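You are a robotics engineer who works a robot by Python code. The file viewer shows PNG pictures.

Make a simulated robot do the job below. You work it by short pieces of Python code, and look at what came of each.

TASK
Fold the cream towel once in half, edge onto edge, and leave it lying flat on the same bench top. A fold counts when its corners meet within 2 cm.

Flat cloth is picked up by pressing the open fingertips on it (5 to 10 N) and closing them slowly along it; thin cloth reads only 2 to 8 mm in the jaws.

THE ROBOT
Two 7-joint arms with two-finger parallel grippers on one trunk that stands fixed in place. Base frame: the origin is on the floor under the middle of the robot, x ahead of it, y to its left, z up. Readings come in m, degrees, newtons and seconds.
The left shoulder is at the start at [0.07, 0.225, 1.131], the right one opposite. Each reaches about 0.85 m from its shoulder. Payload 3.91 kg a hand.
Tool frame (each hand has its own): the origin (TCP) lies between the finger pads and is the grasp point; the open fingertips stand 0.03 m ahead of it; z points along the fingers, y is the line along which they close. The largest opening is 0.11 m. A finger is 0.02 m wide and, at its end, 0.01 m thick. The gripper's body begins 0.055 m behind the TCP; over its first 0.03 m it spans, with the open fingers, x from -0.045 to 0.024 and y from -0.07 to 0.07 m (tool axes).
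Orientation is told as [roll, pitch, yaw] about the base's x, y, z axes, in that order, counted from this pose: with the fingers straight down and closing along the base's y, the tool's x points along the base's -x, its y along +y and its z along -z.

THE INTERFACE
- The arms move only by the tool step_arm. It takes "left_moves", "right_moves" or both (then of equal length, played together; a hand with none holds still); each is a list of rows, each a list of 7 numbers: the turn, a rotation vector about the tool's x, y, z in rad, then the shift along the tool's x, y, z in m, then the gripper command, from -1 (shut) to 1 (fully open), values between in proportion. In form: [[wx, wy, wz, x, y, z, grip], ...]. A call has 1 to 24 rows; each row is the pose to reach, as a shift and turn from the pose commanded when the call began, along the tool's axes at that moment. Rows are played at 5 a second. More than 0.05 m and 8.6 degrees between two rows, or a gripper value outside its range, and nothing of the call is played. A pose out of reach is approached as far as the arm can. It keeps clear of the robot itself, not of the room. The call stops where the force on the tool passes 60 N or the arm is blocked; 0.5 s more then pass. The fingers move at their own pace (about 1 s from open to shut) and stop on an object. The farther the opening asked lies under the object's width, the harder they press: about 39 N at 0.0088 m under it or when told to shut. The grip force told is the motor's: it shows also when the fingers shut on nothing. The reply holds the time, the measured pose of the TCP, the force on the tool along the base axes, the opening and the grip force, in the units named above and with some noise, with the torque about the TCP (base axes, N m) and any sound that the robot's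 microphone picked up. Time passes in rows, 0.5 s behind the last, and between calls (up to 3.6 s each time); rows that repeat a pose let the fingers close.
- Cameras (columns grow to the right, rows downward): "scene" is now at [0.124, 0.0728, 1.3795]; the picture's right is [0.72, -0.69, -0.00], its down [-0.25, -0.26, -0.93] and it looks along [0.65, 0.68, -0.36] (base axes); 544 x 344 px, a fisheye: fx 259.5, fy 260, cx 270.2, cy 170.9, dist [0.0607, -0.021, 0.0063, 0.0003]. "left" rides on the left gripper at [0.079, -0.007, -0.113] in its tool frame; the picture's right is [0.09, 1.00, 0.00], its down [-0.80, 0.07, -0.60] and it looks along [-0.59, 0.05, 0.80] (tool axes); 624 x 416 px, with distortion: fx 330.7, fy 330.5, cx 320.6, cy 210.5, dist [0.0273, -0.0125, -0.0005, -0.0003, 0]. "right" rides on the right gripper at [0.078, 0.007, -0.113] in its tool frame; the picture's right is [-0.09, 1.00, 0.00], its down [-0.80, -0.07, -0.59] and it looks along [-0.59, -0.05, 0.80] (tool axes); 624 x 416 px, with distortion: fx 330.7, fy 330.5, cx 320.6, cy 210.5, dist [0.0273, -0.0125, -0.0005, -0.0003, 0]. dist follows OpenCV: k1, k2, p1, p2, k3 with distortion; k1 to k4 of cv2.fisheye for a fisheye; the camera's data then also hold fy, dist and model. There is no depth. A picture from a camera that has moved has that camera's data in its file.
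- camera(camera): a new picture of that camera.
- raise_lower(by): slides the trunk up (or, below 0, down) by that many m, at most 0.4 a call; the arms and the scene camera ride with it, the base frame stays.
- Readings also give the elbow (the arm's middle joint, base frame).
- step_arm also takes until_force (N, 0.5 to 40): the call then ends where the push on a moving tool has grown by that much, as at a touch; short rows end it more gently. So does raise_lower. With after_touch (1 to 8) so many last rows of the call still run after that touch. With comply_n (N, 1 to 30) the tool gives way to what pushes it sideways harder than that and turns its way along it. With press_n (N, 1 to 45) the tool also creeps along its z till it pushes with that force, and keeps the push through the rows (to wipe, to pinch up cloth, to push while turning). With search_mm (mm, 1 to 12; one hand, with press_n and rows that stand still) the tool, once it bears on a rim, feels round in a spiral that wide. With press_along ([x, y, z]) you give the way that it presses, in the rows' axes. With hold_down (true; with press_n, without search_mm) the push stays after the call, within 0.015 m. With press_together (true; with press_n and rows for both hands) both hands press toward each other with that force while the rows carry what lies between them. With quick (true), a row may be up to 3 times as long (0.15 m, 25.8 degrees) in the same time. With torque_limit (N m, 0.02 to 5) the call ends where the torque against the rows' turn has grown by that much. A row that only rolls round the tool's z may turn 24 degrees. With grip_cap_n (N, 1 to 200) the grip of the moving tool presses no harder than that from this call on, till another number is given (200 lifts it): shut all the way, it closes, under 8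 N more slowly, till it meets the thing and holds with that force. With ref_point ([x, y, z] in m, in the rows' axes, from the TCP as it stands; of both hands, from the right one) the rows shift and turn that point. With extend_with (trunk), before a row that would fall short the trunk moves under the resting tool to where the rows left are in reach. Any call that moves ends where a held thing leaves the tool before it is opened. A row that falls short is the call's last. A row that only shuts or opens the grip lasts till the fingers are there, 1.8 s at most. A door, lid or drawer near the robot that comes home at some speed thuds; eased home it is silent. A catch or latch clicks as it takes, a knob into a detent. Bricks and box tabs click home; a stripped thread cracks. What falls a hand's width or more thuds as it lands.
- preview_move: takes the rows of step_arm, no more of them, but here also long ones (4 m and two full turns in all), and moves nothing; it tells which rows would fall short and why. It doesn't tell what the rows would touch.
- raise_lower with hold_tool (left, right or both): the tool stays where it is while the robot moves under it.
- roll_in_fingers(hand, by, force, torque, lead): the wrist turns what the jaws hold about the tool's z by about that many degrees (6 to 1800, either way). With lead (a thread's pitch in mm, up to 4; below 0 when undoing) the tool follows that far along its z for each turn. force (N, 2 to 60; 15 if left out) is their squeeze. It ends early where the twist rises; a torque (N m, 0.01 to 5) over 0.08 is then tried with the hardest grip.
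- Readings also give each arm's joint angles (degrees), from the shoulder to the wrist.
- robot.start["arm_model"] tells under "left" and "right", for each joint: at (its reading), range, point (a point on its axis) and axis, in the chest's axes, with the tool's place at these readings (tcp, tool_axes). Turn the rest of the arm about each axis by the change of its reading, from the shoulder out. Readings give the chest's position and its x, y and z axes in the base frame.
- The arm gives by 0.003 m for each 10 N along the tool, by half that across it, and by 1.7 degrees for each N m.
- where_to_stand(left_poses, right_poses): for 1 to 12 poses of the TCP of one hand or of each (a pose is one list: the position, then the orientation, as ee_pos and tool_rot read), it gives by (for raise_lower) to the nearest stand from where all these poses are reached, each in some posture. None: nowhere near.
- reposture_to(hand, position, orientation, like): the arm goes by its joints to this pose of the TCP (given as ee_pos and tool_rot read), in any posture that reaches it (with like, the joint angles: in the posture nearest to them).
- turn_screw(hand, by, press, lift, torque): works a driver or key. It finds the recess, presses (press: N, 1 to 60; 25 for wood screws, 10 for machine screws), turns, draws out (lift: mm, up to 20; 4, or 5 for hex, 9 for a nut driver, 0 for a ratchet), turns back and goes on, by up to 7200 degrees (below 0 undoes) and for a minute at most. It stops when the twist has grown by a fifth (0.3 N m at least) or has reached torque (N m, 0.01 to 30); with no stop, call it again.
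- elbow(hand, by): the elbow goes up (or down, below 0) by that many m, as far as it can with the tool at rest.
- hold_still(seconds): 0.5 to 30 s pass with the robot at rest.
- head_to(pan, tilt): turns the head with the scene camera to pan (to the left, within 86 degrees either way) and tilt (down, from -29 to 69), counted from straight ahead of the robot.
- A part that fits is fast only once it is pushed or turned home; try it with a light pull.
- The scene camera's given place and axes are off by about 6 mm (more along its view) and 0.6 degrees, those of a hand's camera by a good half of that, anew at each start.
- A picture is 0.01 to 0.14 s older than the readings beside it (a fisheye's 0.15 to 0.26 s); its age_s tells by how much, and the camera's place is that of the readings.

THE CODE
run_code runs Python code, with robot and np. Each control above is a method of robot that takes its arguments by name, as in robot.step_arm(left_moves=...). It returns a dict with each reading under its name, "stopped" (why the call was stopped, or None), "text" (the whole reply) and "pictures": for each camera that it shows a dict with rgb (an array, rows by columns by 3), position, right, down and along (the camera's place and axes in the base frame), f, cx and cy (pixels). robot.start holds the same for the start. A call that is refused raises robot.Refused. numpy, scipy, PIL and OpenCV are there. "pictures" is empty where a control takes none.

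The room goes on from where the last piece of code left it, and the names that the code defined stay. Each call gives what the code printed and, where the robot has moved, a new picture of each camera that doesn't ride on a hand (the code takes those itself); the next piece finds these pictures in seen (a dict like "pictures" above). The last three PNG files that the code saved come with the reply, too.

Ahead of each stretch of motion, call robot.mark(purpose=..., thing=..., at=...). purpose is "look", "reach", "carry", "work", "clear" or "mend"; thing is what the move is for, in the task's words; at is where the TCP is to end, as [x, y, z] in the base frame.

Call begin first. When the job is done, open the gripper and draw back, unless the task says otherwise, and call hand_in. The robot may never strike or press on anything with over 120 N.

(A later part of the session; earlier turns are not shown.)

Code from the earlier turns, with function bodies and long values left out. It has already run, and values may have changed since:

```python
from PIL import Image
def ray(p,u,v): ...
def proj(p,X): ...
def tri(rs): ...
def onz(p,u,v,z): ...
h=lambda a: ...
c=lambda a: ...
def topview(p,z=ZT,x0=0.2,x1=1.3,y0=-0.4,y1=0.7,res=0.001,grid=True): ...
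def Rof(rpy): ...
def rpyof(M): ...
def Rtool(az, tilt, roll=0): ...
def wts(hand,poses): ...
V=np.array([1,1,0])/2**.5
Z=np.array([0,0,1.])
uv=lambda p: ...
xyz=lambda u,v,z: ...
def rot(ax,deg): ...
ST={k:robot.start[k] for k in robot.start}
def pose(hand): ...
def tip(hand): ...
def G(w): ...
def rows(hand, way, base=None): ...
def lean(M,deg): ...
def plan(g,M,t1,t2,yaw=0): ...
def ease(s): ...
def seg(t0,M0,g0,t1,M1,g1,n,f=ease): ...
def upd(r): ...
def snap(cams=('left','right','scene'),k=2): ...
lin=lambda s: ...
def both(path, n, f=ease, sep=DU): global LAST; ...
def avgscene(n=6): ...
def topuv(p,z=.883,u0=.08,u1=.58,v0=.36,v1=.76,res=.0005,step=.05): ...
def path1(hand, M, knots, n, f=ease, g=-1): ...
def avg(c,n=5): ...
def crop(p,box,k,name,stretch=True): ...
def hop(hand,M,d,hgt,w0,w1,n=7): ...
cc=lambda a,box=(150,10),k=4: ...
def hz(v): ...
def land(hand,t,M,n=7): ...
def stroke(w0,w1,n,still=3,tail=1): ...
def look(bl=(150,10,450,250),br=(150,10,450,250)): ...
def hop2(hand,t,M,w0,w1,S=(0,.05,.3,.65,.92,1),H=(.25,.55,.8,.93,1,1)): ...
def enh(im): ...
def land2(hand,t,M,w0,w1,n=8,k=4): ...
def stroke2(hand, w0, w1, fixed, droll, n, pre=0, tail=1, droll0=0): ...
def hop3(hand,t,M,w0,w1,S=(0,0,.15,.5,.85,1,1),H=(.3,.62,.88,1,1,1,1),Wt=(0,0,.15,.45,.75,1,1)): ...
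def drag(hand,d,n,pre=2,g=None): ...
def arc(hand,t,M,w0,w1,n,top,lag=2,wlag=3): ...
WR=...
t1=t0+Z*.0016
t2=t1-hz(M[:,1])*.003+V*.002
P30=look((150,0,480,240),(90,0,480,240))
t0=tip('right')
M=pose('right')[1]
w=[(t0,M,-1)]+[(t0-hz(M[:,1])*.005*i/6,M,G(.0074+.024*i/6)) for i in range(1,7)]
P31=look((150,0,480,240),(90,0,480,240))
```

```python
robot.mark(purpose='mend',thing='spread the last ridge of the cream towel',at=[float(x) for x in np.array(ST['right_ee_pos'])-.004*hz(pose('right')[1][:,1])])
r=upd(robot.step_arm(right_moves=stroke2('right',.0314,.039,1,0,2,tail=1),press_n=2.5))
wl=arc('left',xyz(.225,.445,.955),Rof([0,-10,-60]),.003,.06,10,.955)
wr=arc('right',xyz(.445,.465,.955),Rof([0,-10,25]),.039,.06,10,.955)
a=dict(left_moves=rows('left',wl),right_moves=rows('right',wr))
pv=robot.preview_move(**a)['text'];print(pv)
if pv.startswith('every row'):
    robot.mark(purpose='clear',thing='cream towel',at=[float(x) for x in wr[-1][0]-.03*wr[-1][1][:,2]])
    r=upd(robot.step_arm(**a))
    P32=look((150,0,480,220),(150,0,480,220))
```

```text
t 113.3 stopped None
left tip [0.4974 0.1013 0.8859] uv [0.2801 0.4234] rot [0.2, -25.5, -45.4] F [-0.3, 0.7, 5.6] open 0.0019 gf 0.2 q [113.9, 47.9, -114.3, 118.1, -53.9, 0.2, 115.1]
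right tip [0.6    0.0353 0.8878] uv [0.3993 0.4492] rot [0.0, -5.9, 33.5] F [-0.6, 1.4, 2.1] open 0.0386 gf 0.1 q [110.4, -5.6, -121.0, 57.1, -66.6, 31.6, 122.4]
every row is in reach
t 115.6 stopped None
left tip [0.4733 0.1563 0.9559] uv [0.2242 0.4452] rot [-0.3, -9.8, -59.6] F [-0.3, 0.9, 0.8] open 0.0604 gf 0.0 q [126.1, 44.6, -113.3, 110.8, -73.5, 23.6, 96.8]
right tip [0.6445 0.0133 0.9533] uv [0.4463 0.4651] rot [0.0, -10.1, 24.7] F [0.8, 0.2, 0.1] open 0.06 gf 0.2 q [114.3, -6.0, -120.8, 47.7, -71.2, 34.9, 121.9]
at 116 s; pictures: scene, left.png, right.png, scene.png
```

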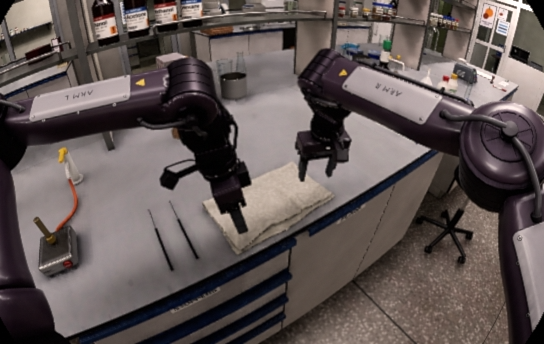

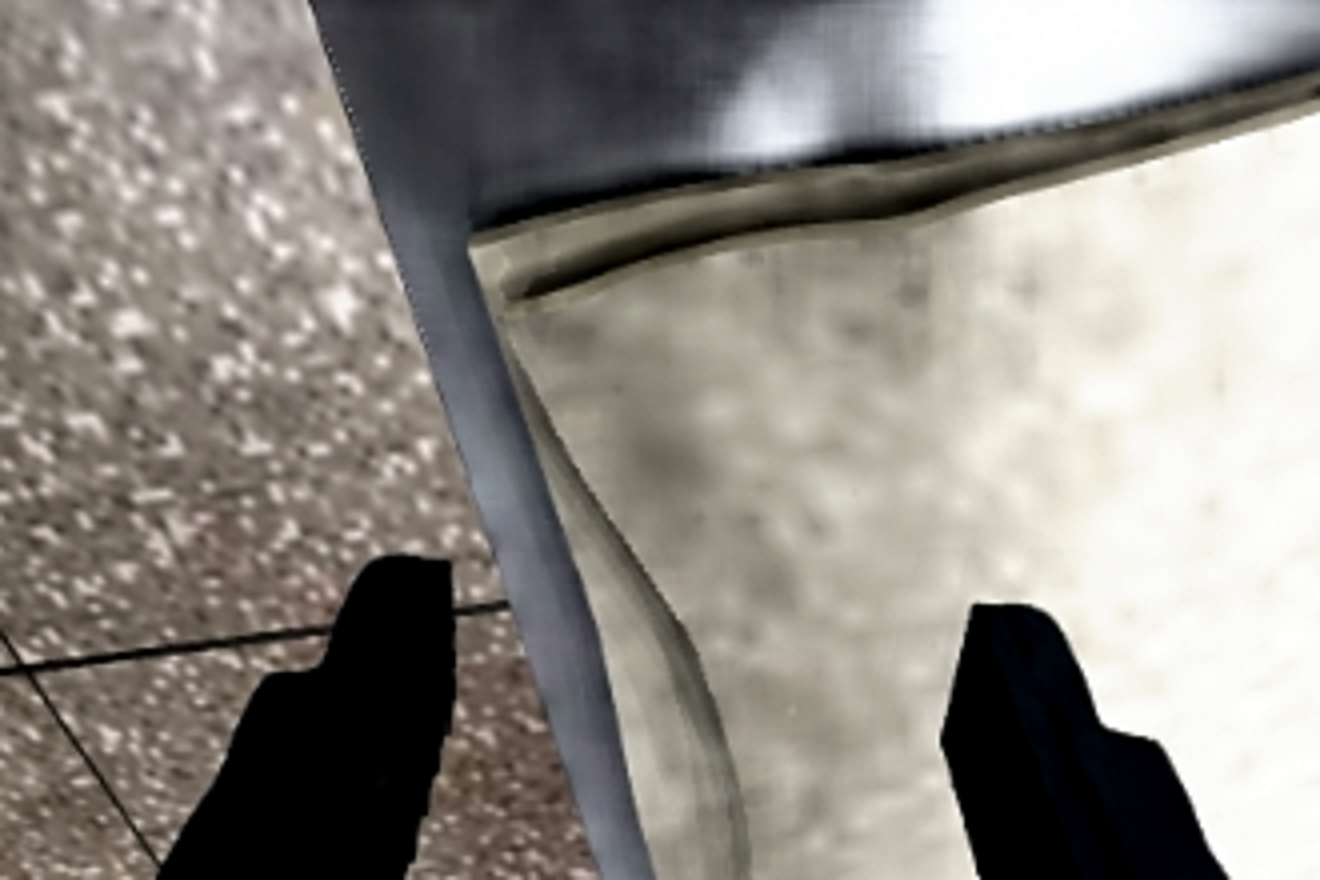

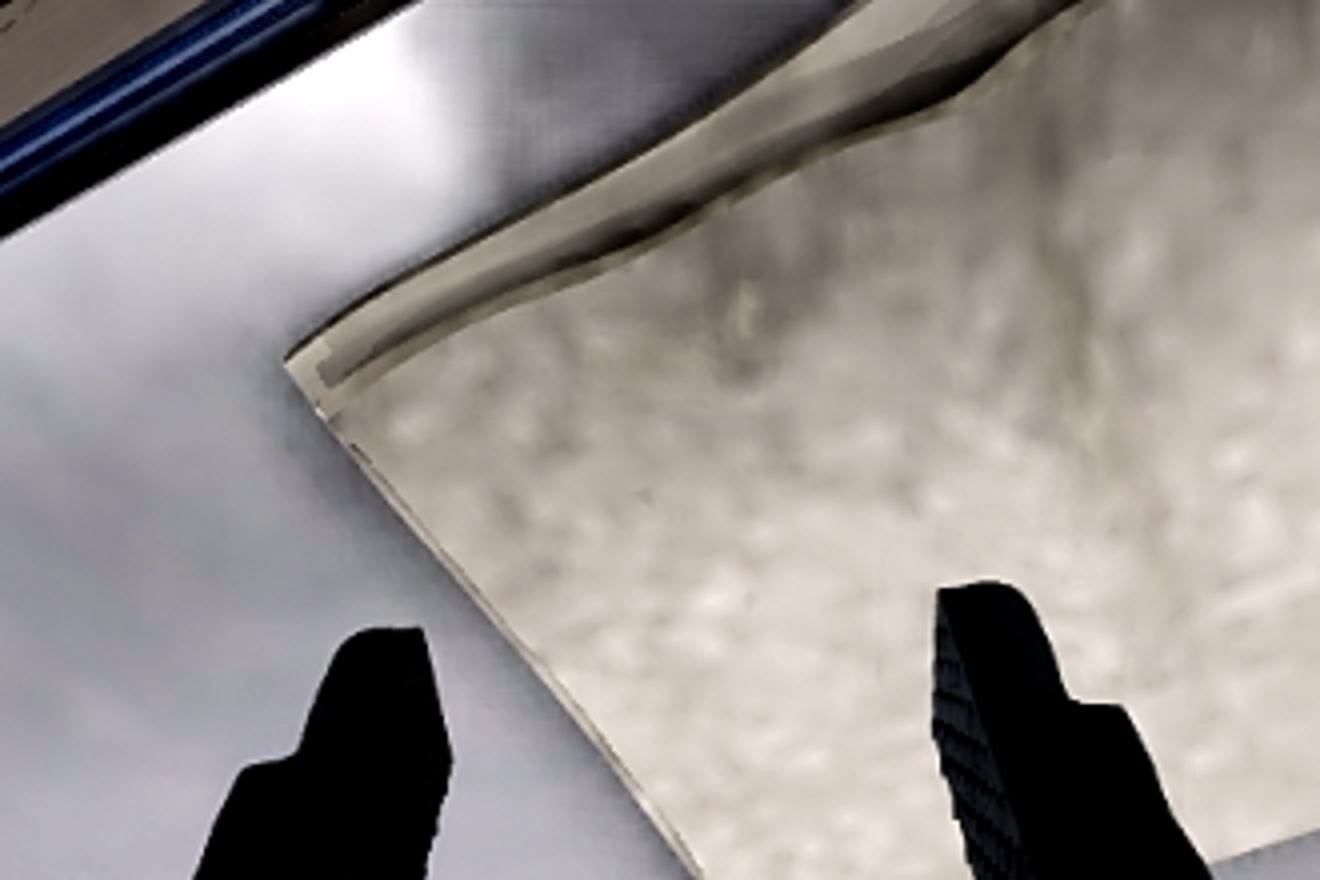

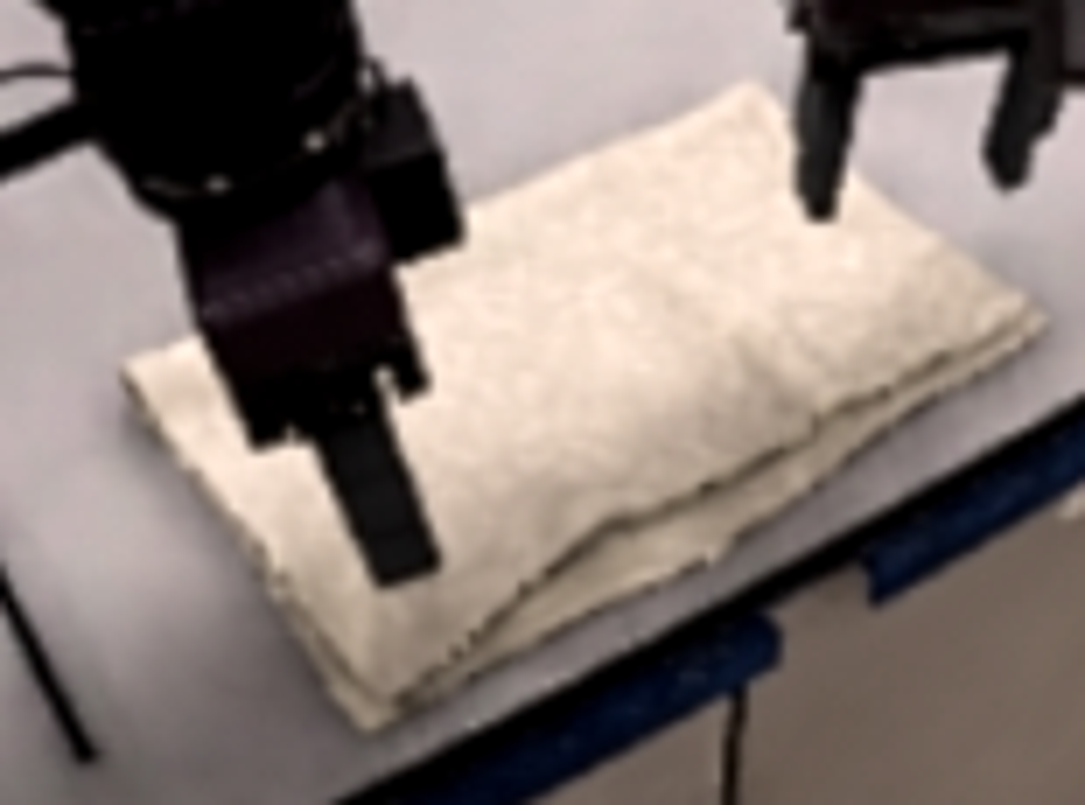

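```python
lL=onz(P32['left'],*cc((468,248),(150,0)),.885);lR=onz(P32['right'],*cc((285,365),(150,0)),.885)
for z in(.888,.890,.893):
    tL=onz(P32['left'],*cc((505,319),(150,0)),z);tR=onz(P32['right'],*cc((329,417),(150,0)),z)
    print(z,'L',uv(lL-tL).round(4),np.linalg.norm(lL-tL).round(4),'R',uv(lR-tR).round(4),np.linalg.norm(lR-tR).round(4))
print(uv(lL),uv(lR),'top edge chord',np.linalg.norm(tL-tR).round(4),'lower',np.linalg.norm(lL-lR).round(4))
Image.fromarray(enh(topuv(P32['right'],.888,.30,.54,.39,.65,.00026,.02))).save('topr.png')
Image.fromarray(enh(topuv(P32['left'],.888,.16,.42,.39,.63,.00026,.02))).save('topl.png')
PS=avg('scene',12)
Image.fromarray(enh(topuv(PS,.887,.08,.54,.38,.68,.0004,.05))).save('top.png')
```

```text
0.888 L [-0.0099 -0.0032 -0.003 ] 0.0108 R [ 0.0023 -0.0089 -0.003 ] 0.0097
0.89 L [-0.009  -0.0037 -0.005 ] 0.0109 R [ 0.0032 -0.0081 -0.005 ] 0.0101
0.893 L [-0.0077 -0.0044 -0.008 ] 0.012 R [ 0.0047 -0.007  -0.008 ] 0.0116
[0.19822248 0.4183551  0.885     ] [0.49834049 0.43474248 0.885     ] top edge chord 0.2883 lower 0.3006
at 116 s; pictures: topr.png, topl.png, top.png
```

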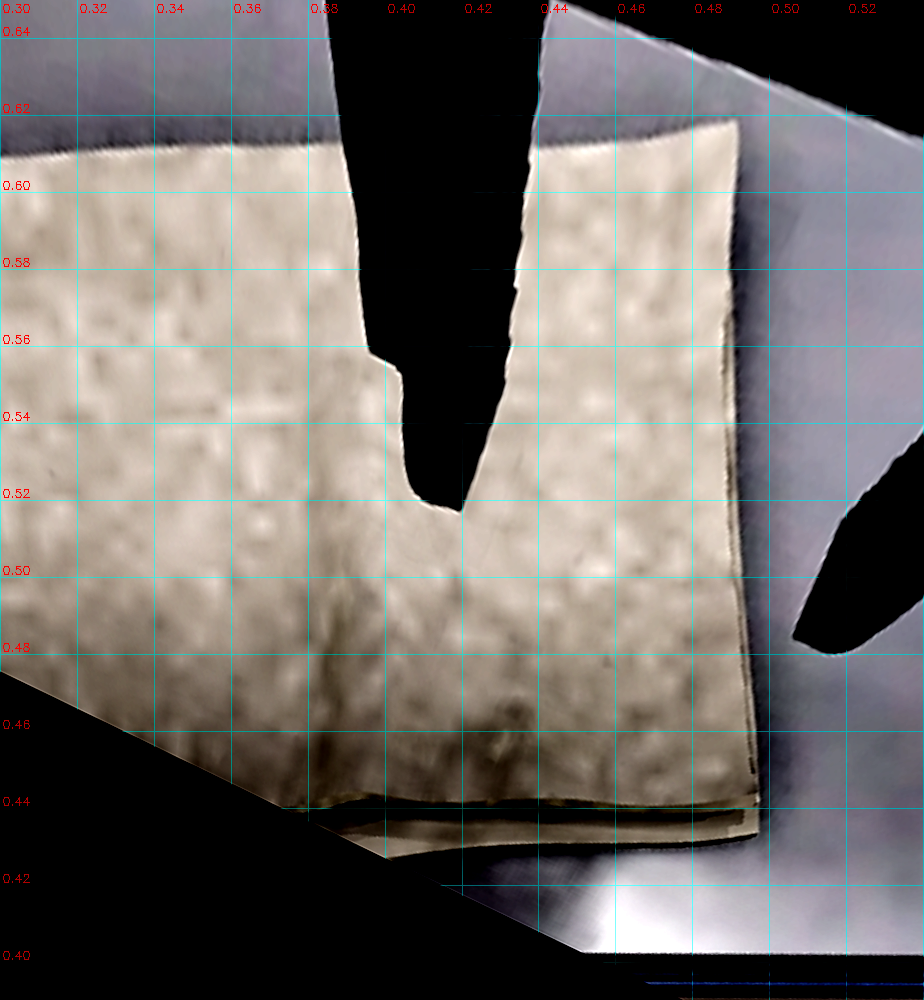

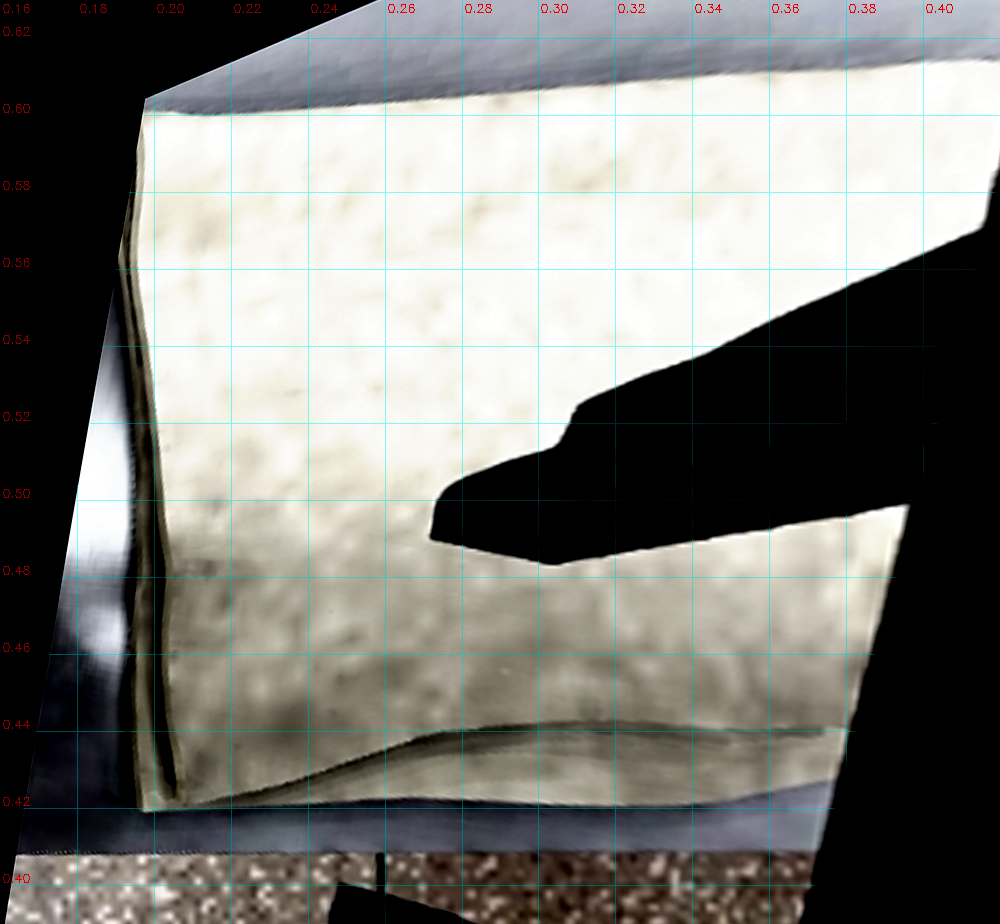

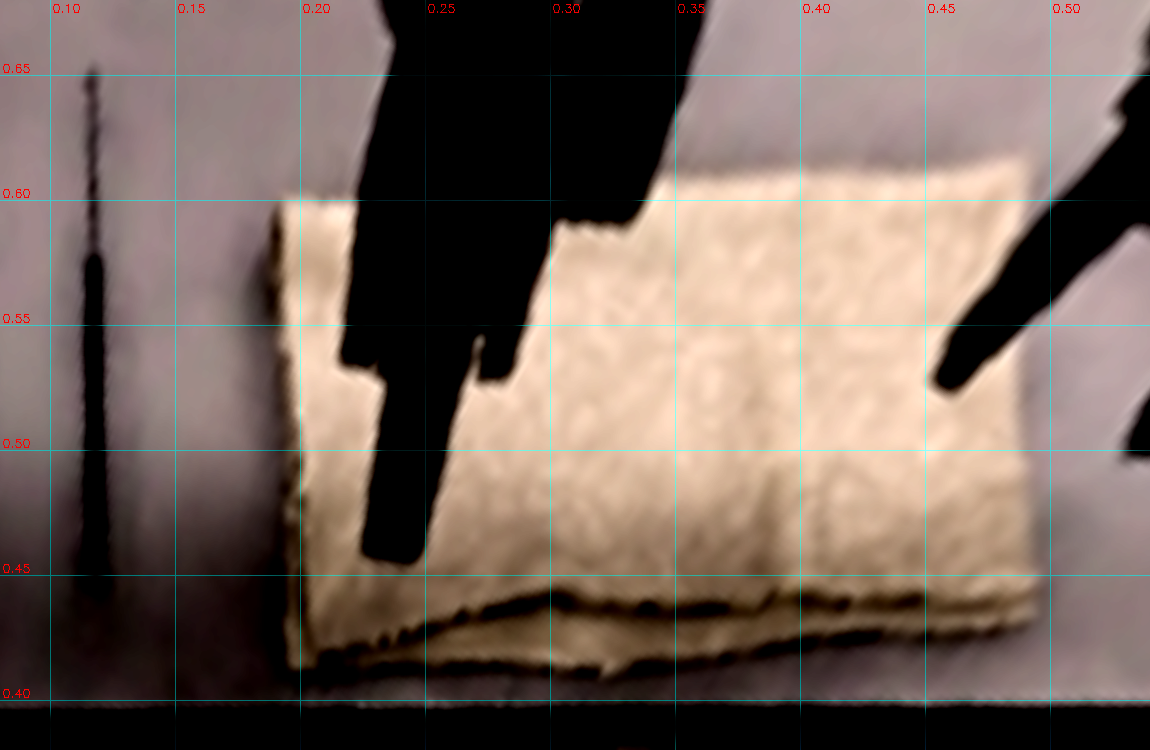

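```python
wl=seg(tip('left'),pose('left')[1],G(.06),np.array([.45,.30,1.06]),Rof([0,-10,-40]),1,11)
wr=seg(tip('right'),pose('right')[1],G(.06),np.array([.54,-.13,1.07]),Rof([0,-10,10]),1,11)
a=dict(left_moves=rows('left',wl),right_moves=rows('right',wr))
pv=robot.preview_move(**a)['text'];print(pv)
if pv.startswith('every row'):
    robot.mark(purpose='clear',thing='cream towel',at=[float(x) for x in wl[-1][0]-.03*wl[-1][1][:,2]])
    r=upd(robot.step_arm(**a))
    P33={c:avg(c,8) for c in('left','right','scene')}
    crop(P33['scene'],(185,150,345,265),7,'crop.png')
    Image.fromarray(P33['scene']['rgb']).resize((1088,688),Image.LANCZOS).save('scene.png')
    Image.fromarray(enh(topuv(P33['right'],.888,.14,.56,.38,.66,.0004,.02))).save('topr.png')
```

```text
every row is in reach
t 118.3 stopped None
left tip [0.4508 0.302  1.0603] uv [0.1052 0.5324] rot [0.1, -9.8, -40.3] F [0.0, 0.2, -0.3] open 0.1087 gf 0.2 q [158.4, 55.5, -135.4, 107.7, -85.0, 36.0, 91.9]
right tip [ 0.5401 -0.1302  1.0687] uv [0.474  0.2899] rot [0.0, -10.2, 10.1] F [0.4, 0.1, -0.2] open 0.1092 gf 0.0 q [140.3, 24.2, -121.3, 89.7, -75.9, 37.0, 140.4]
at 118 s; pictures: scene, crop.png, scene.png, topr.png
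```

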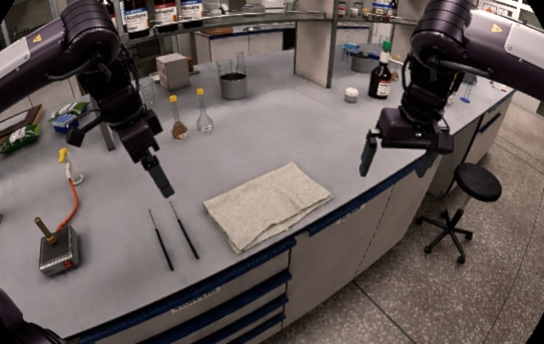

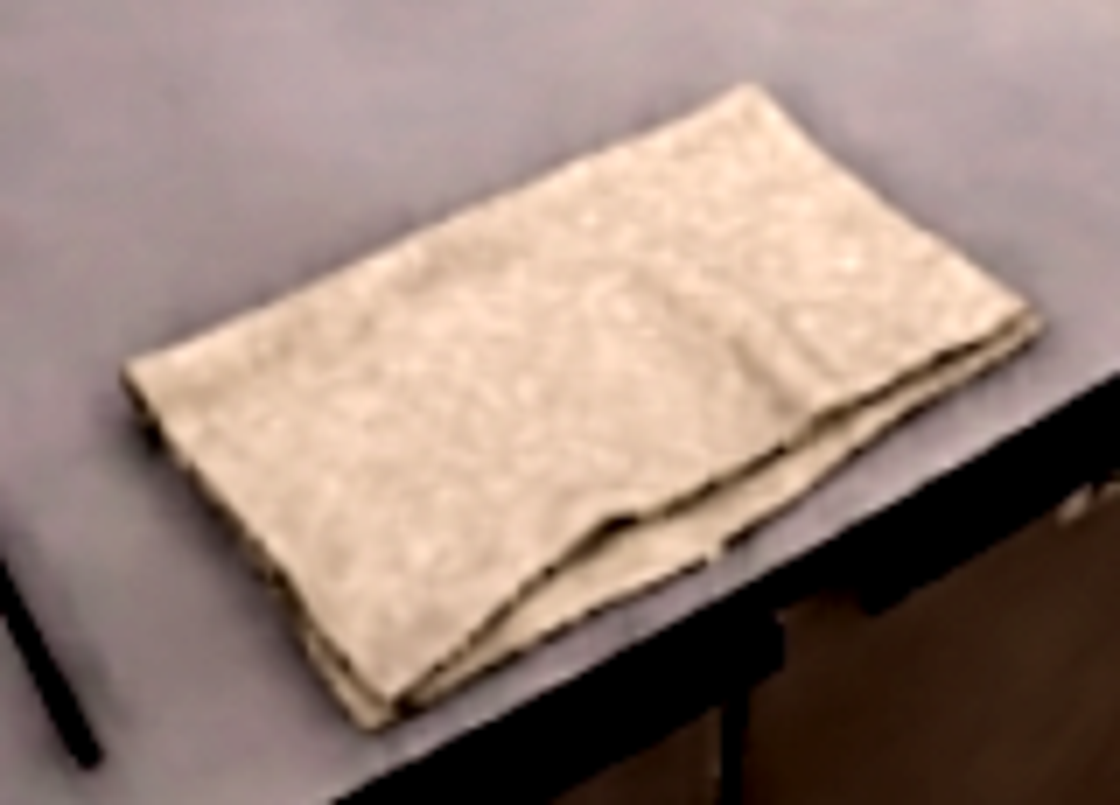

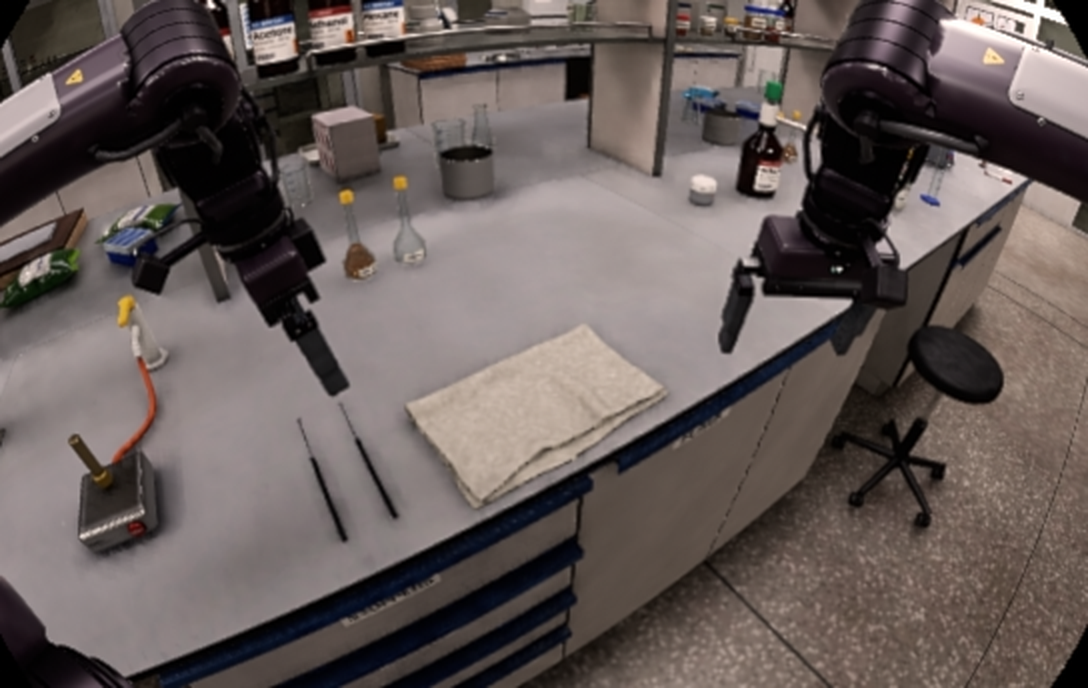

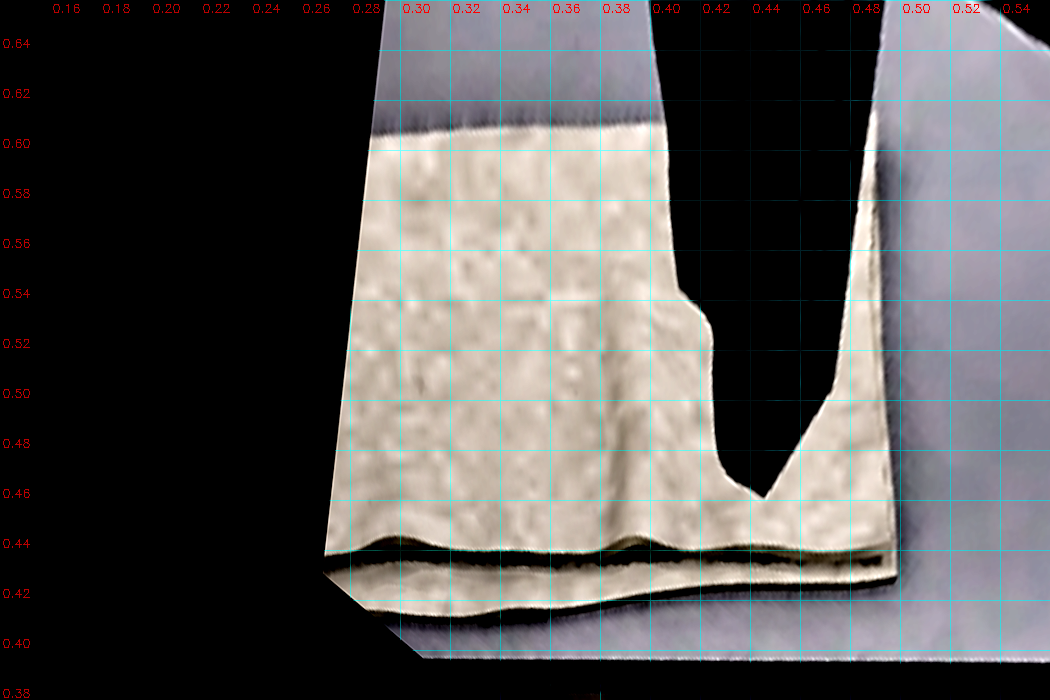

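Request:
hand_in()

```text
Handed in.
```

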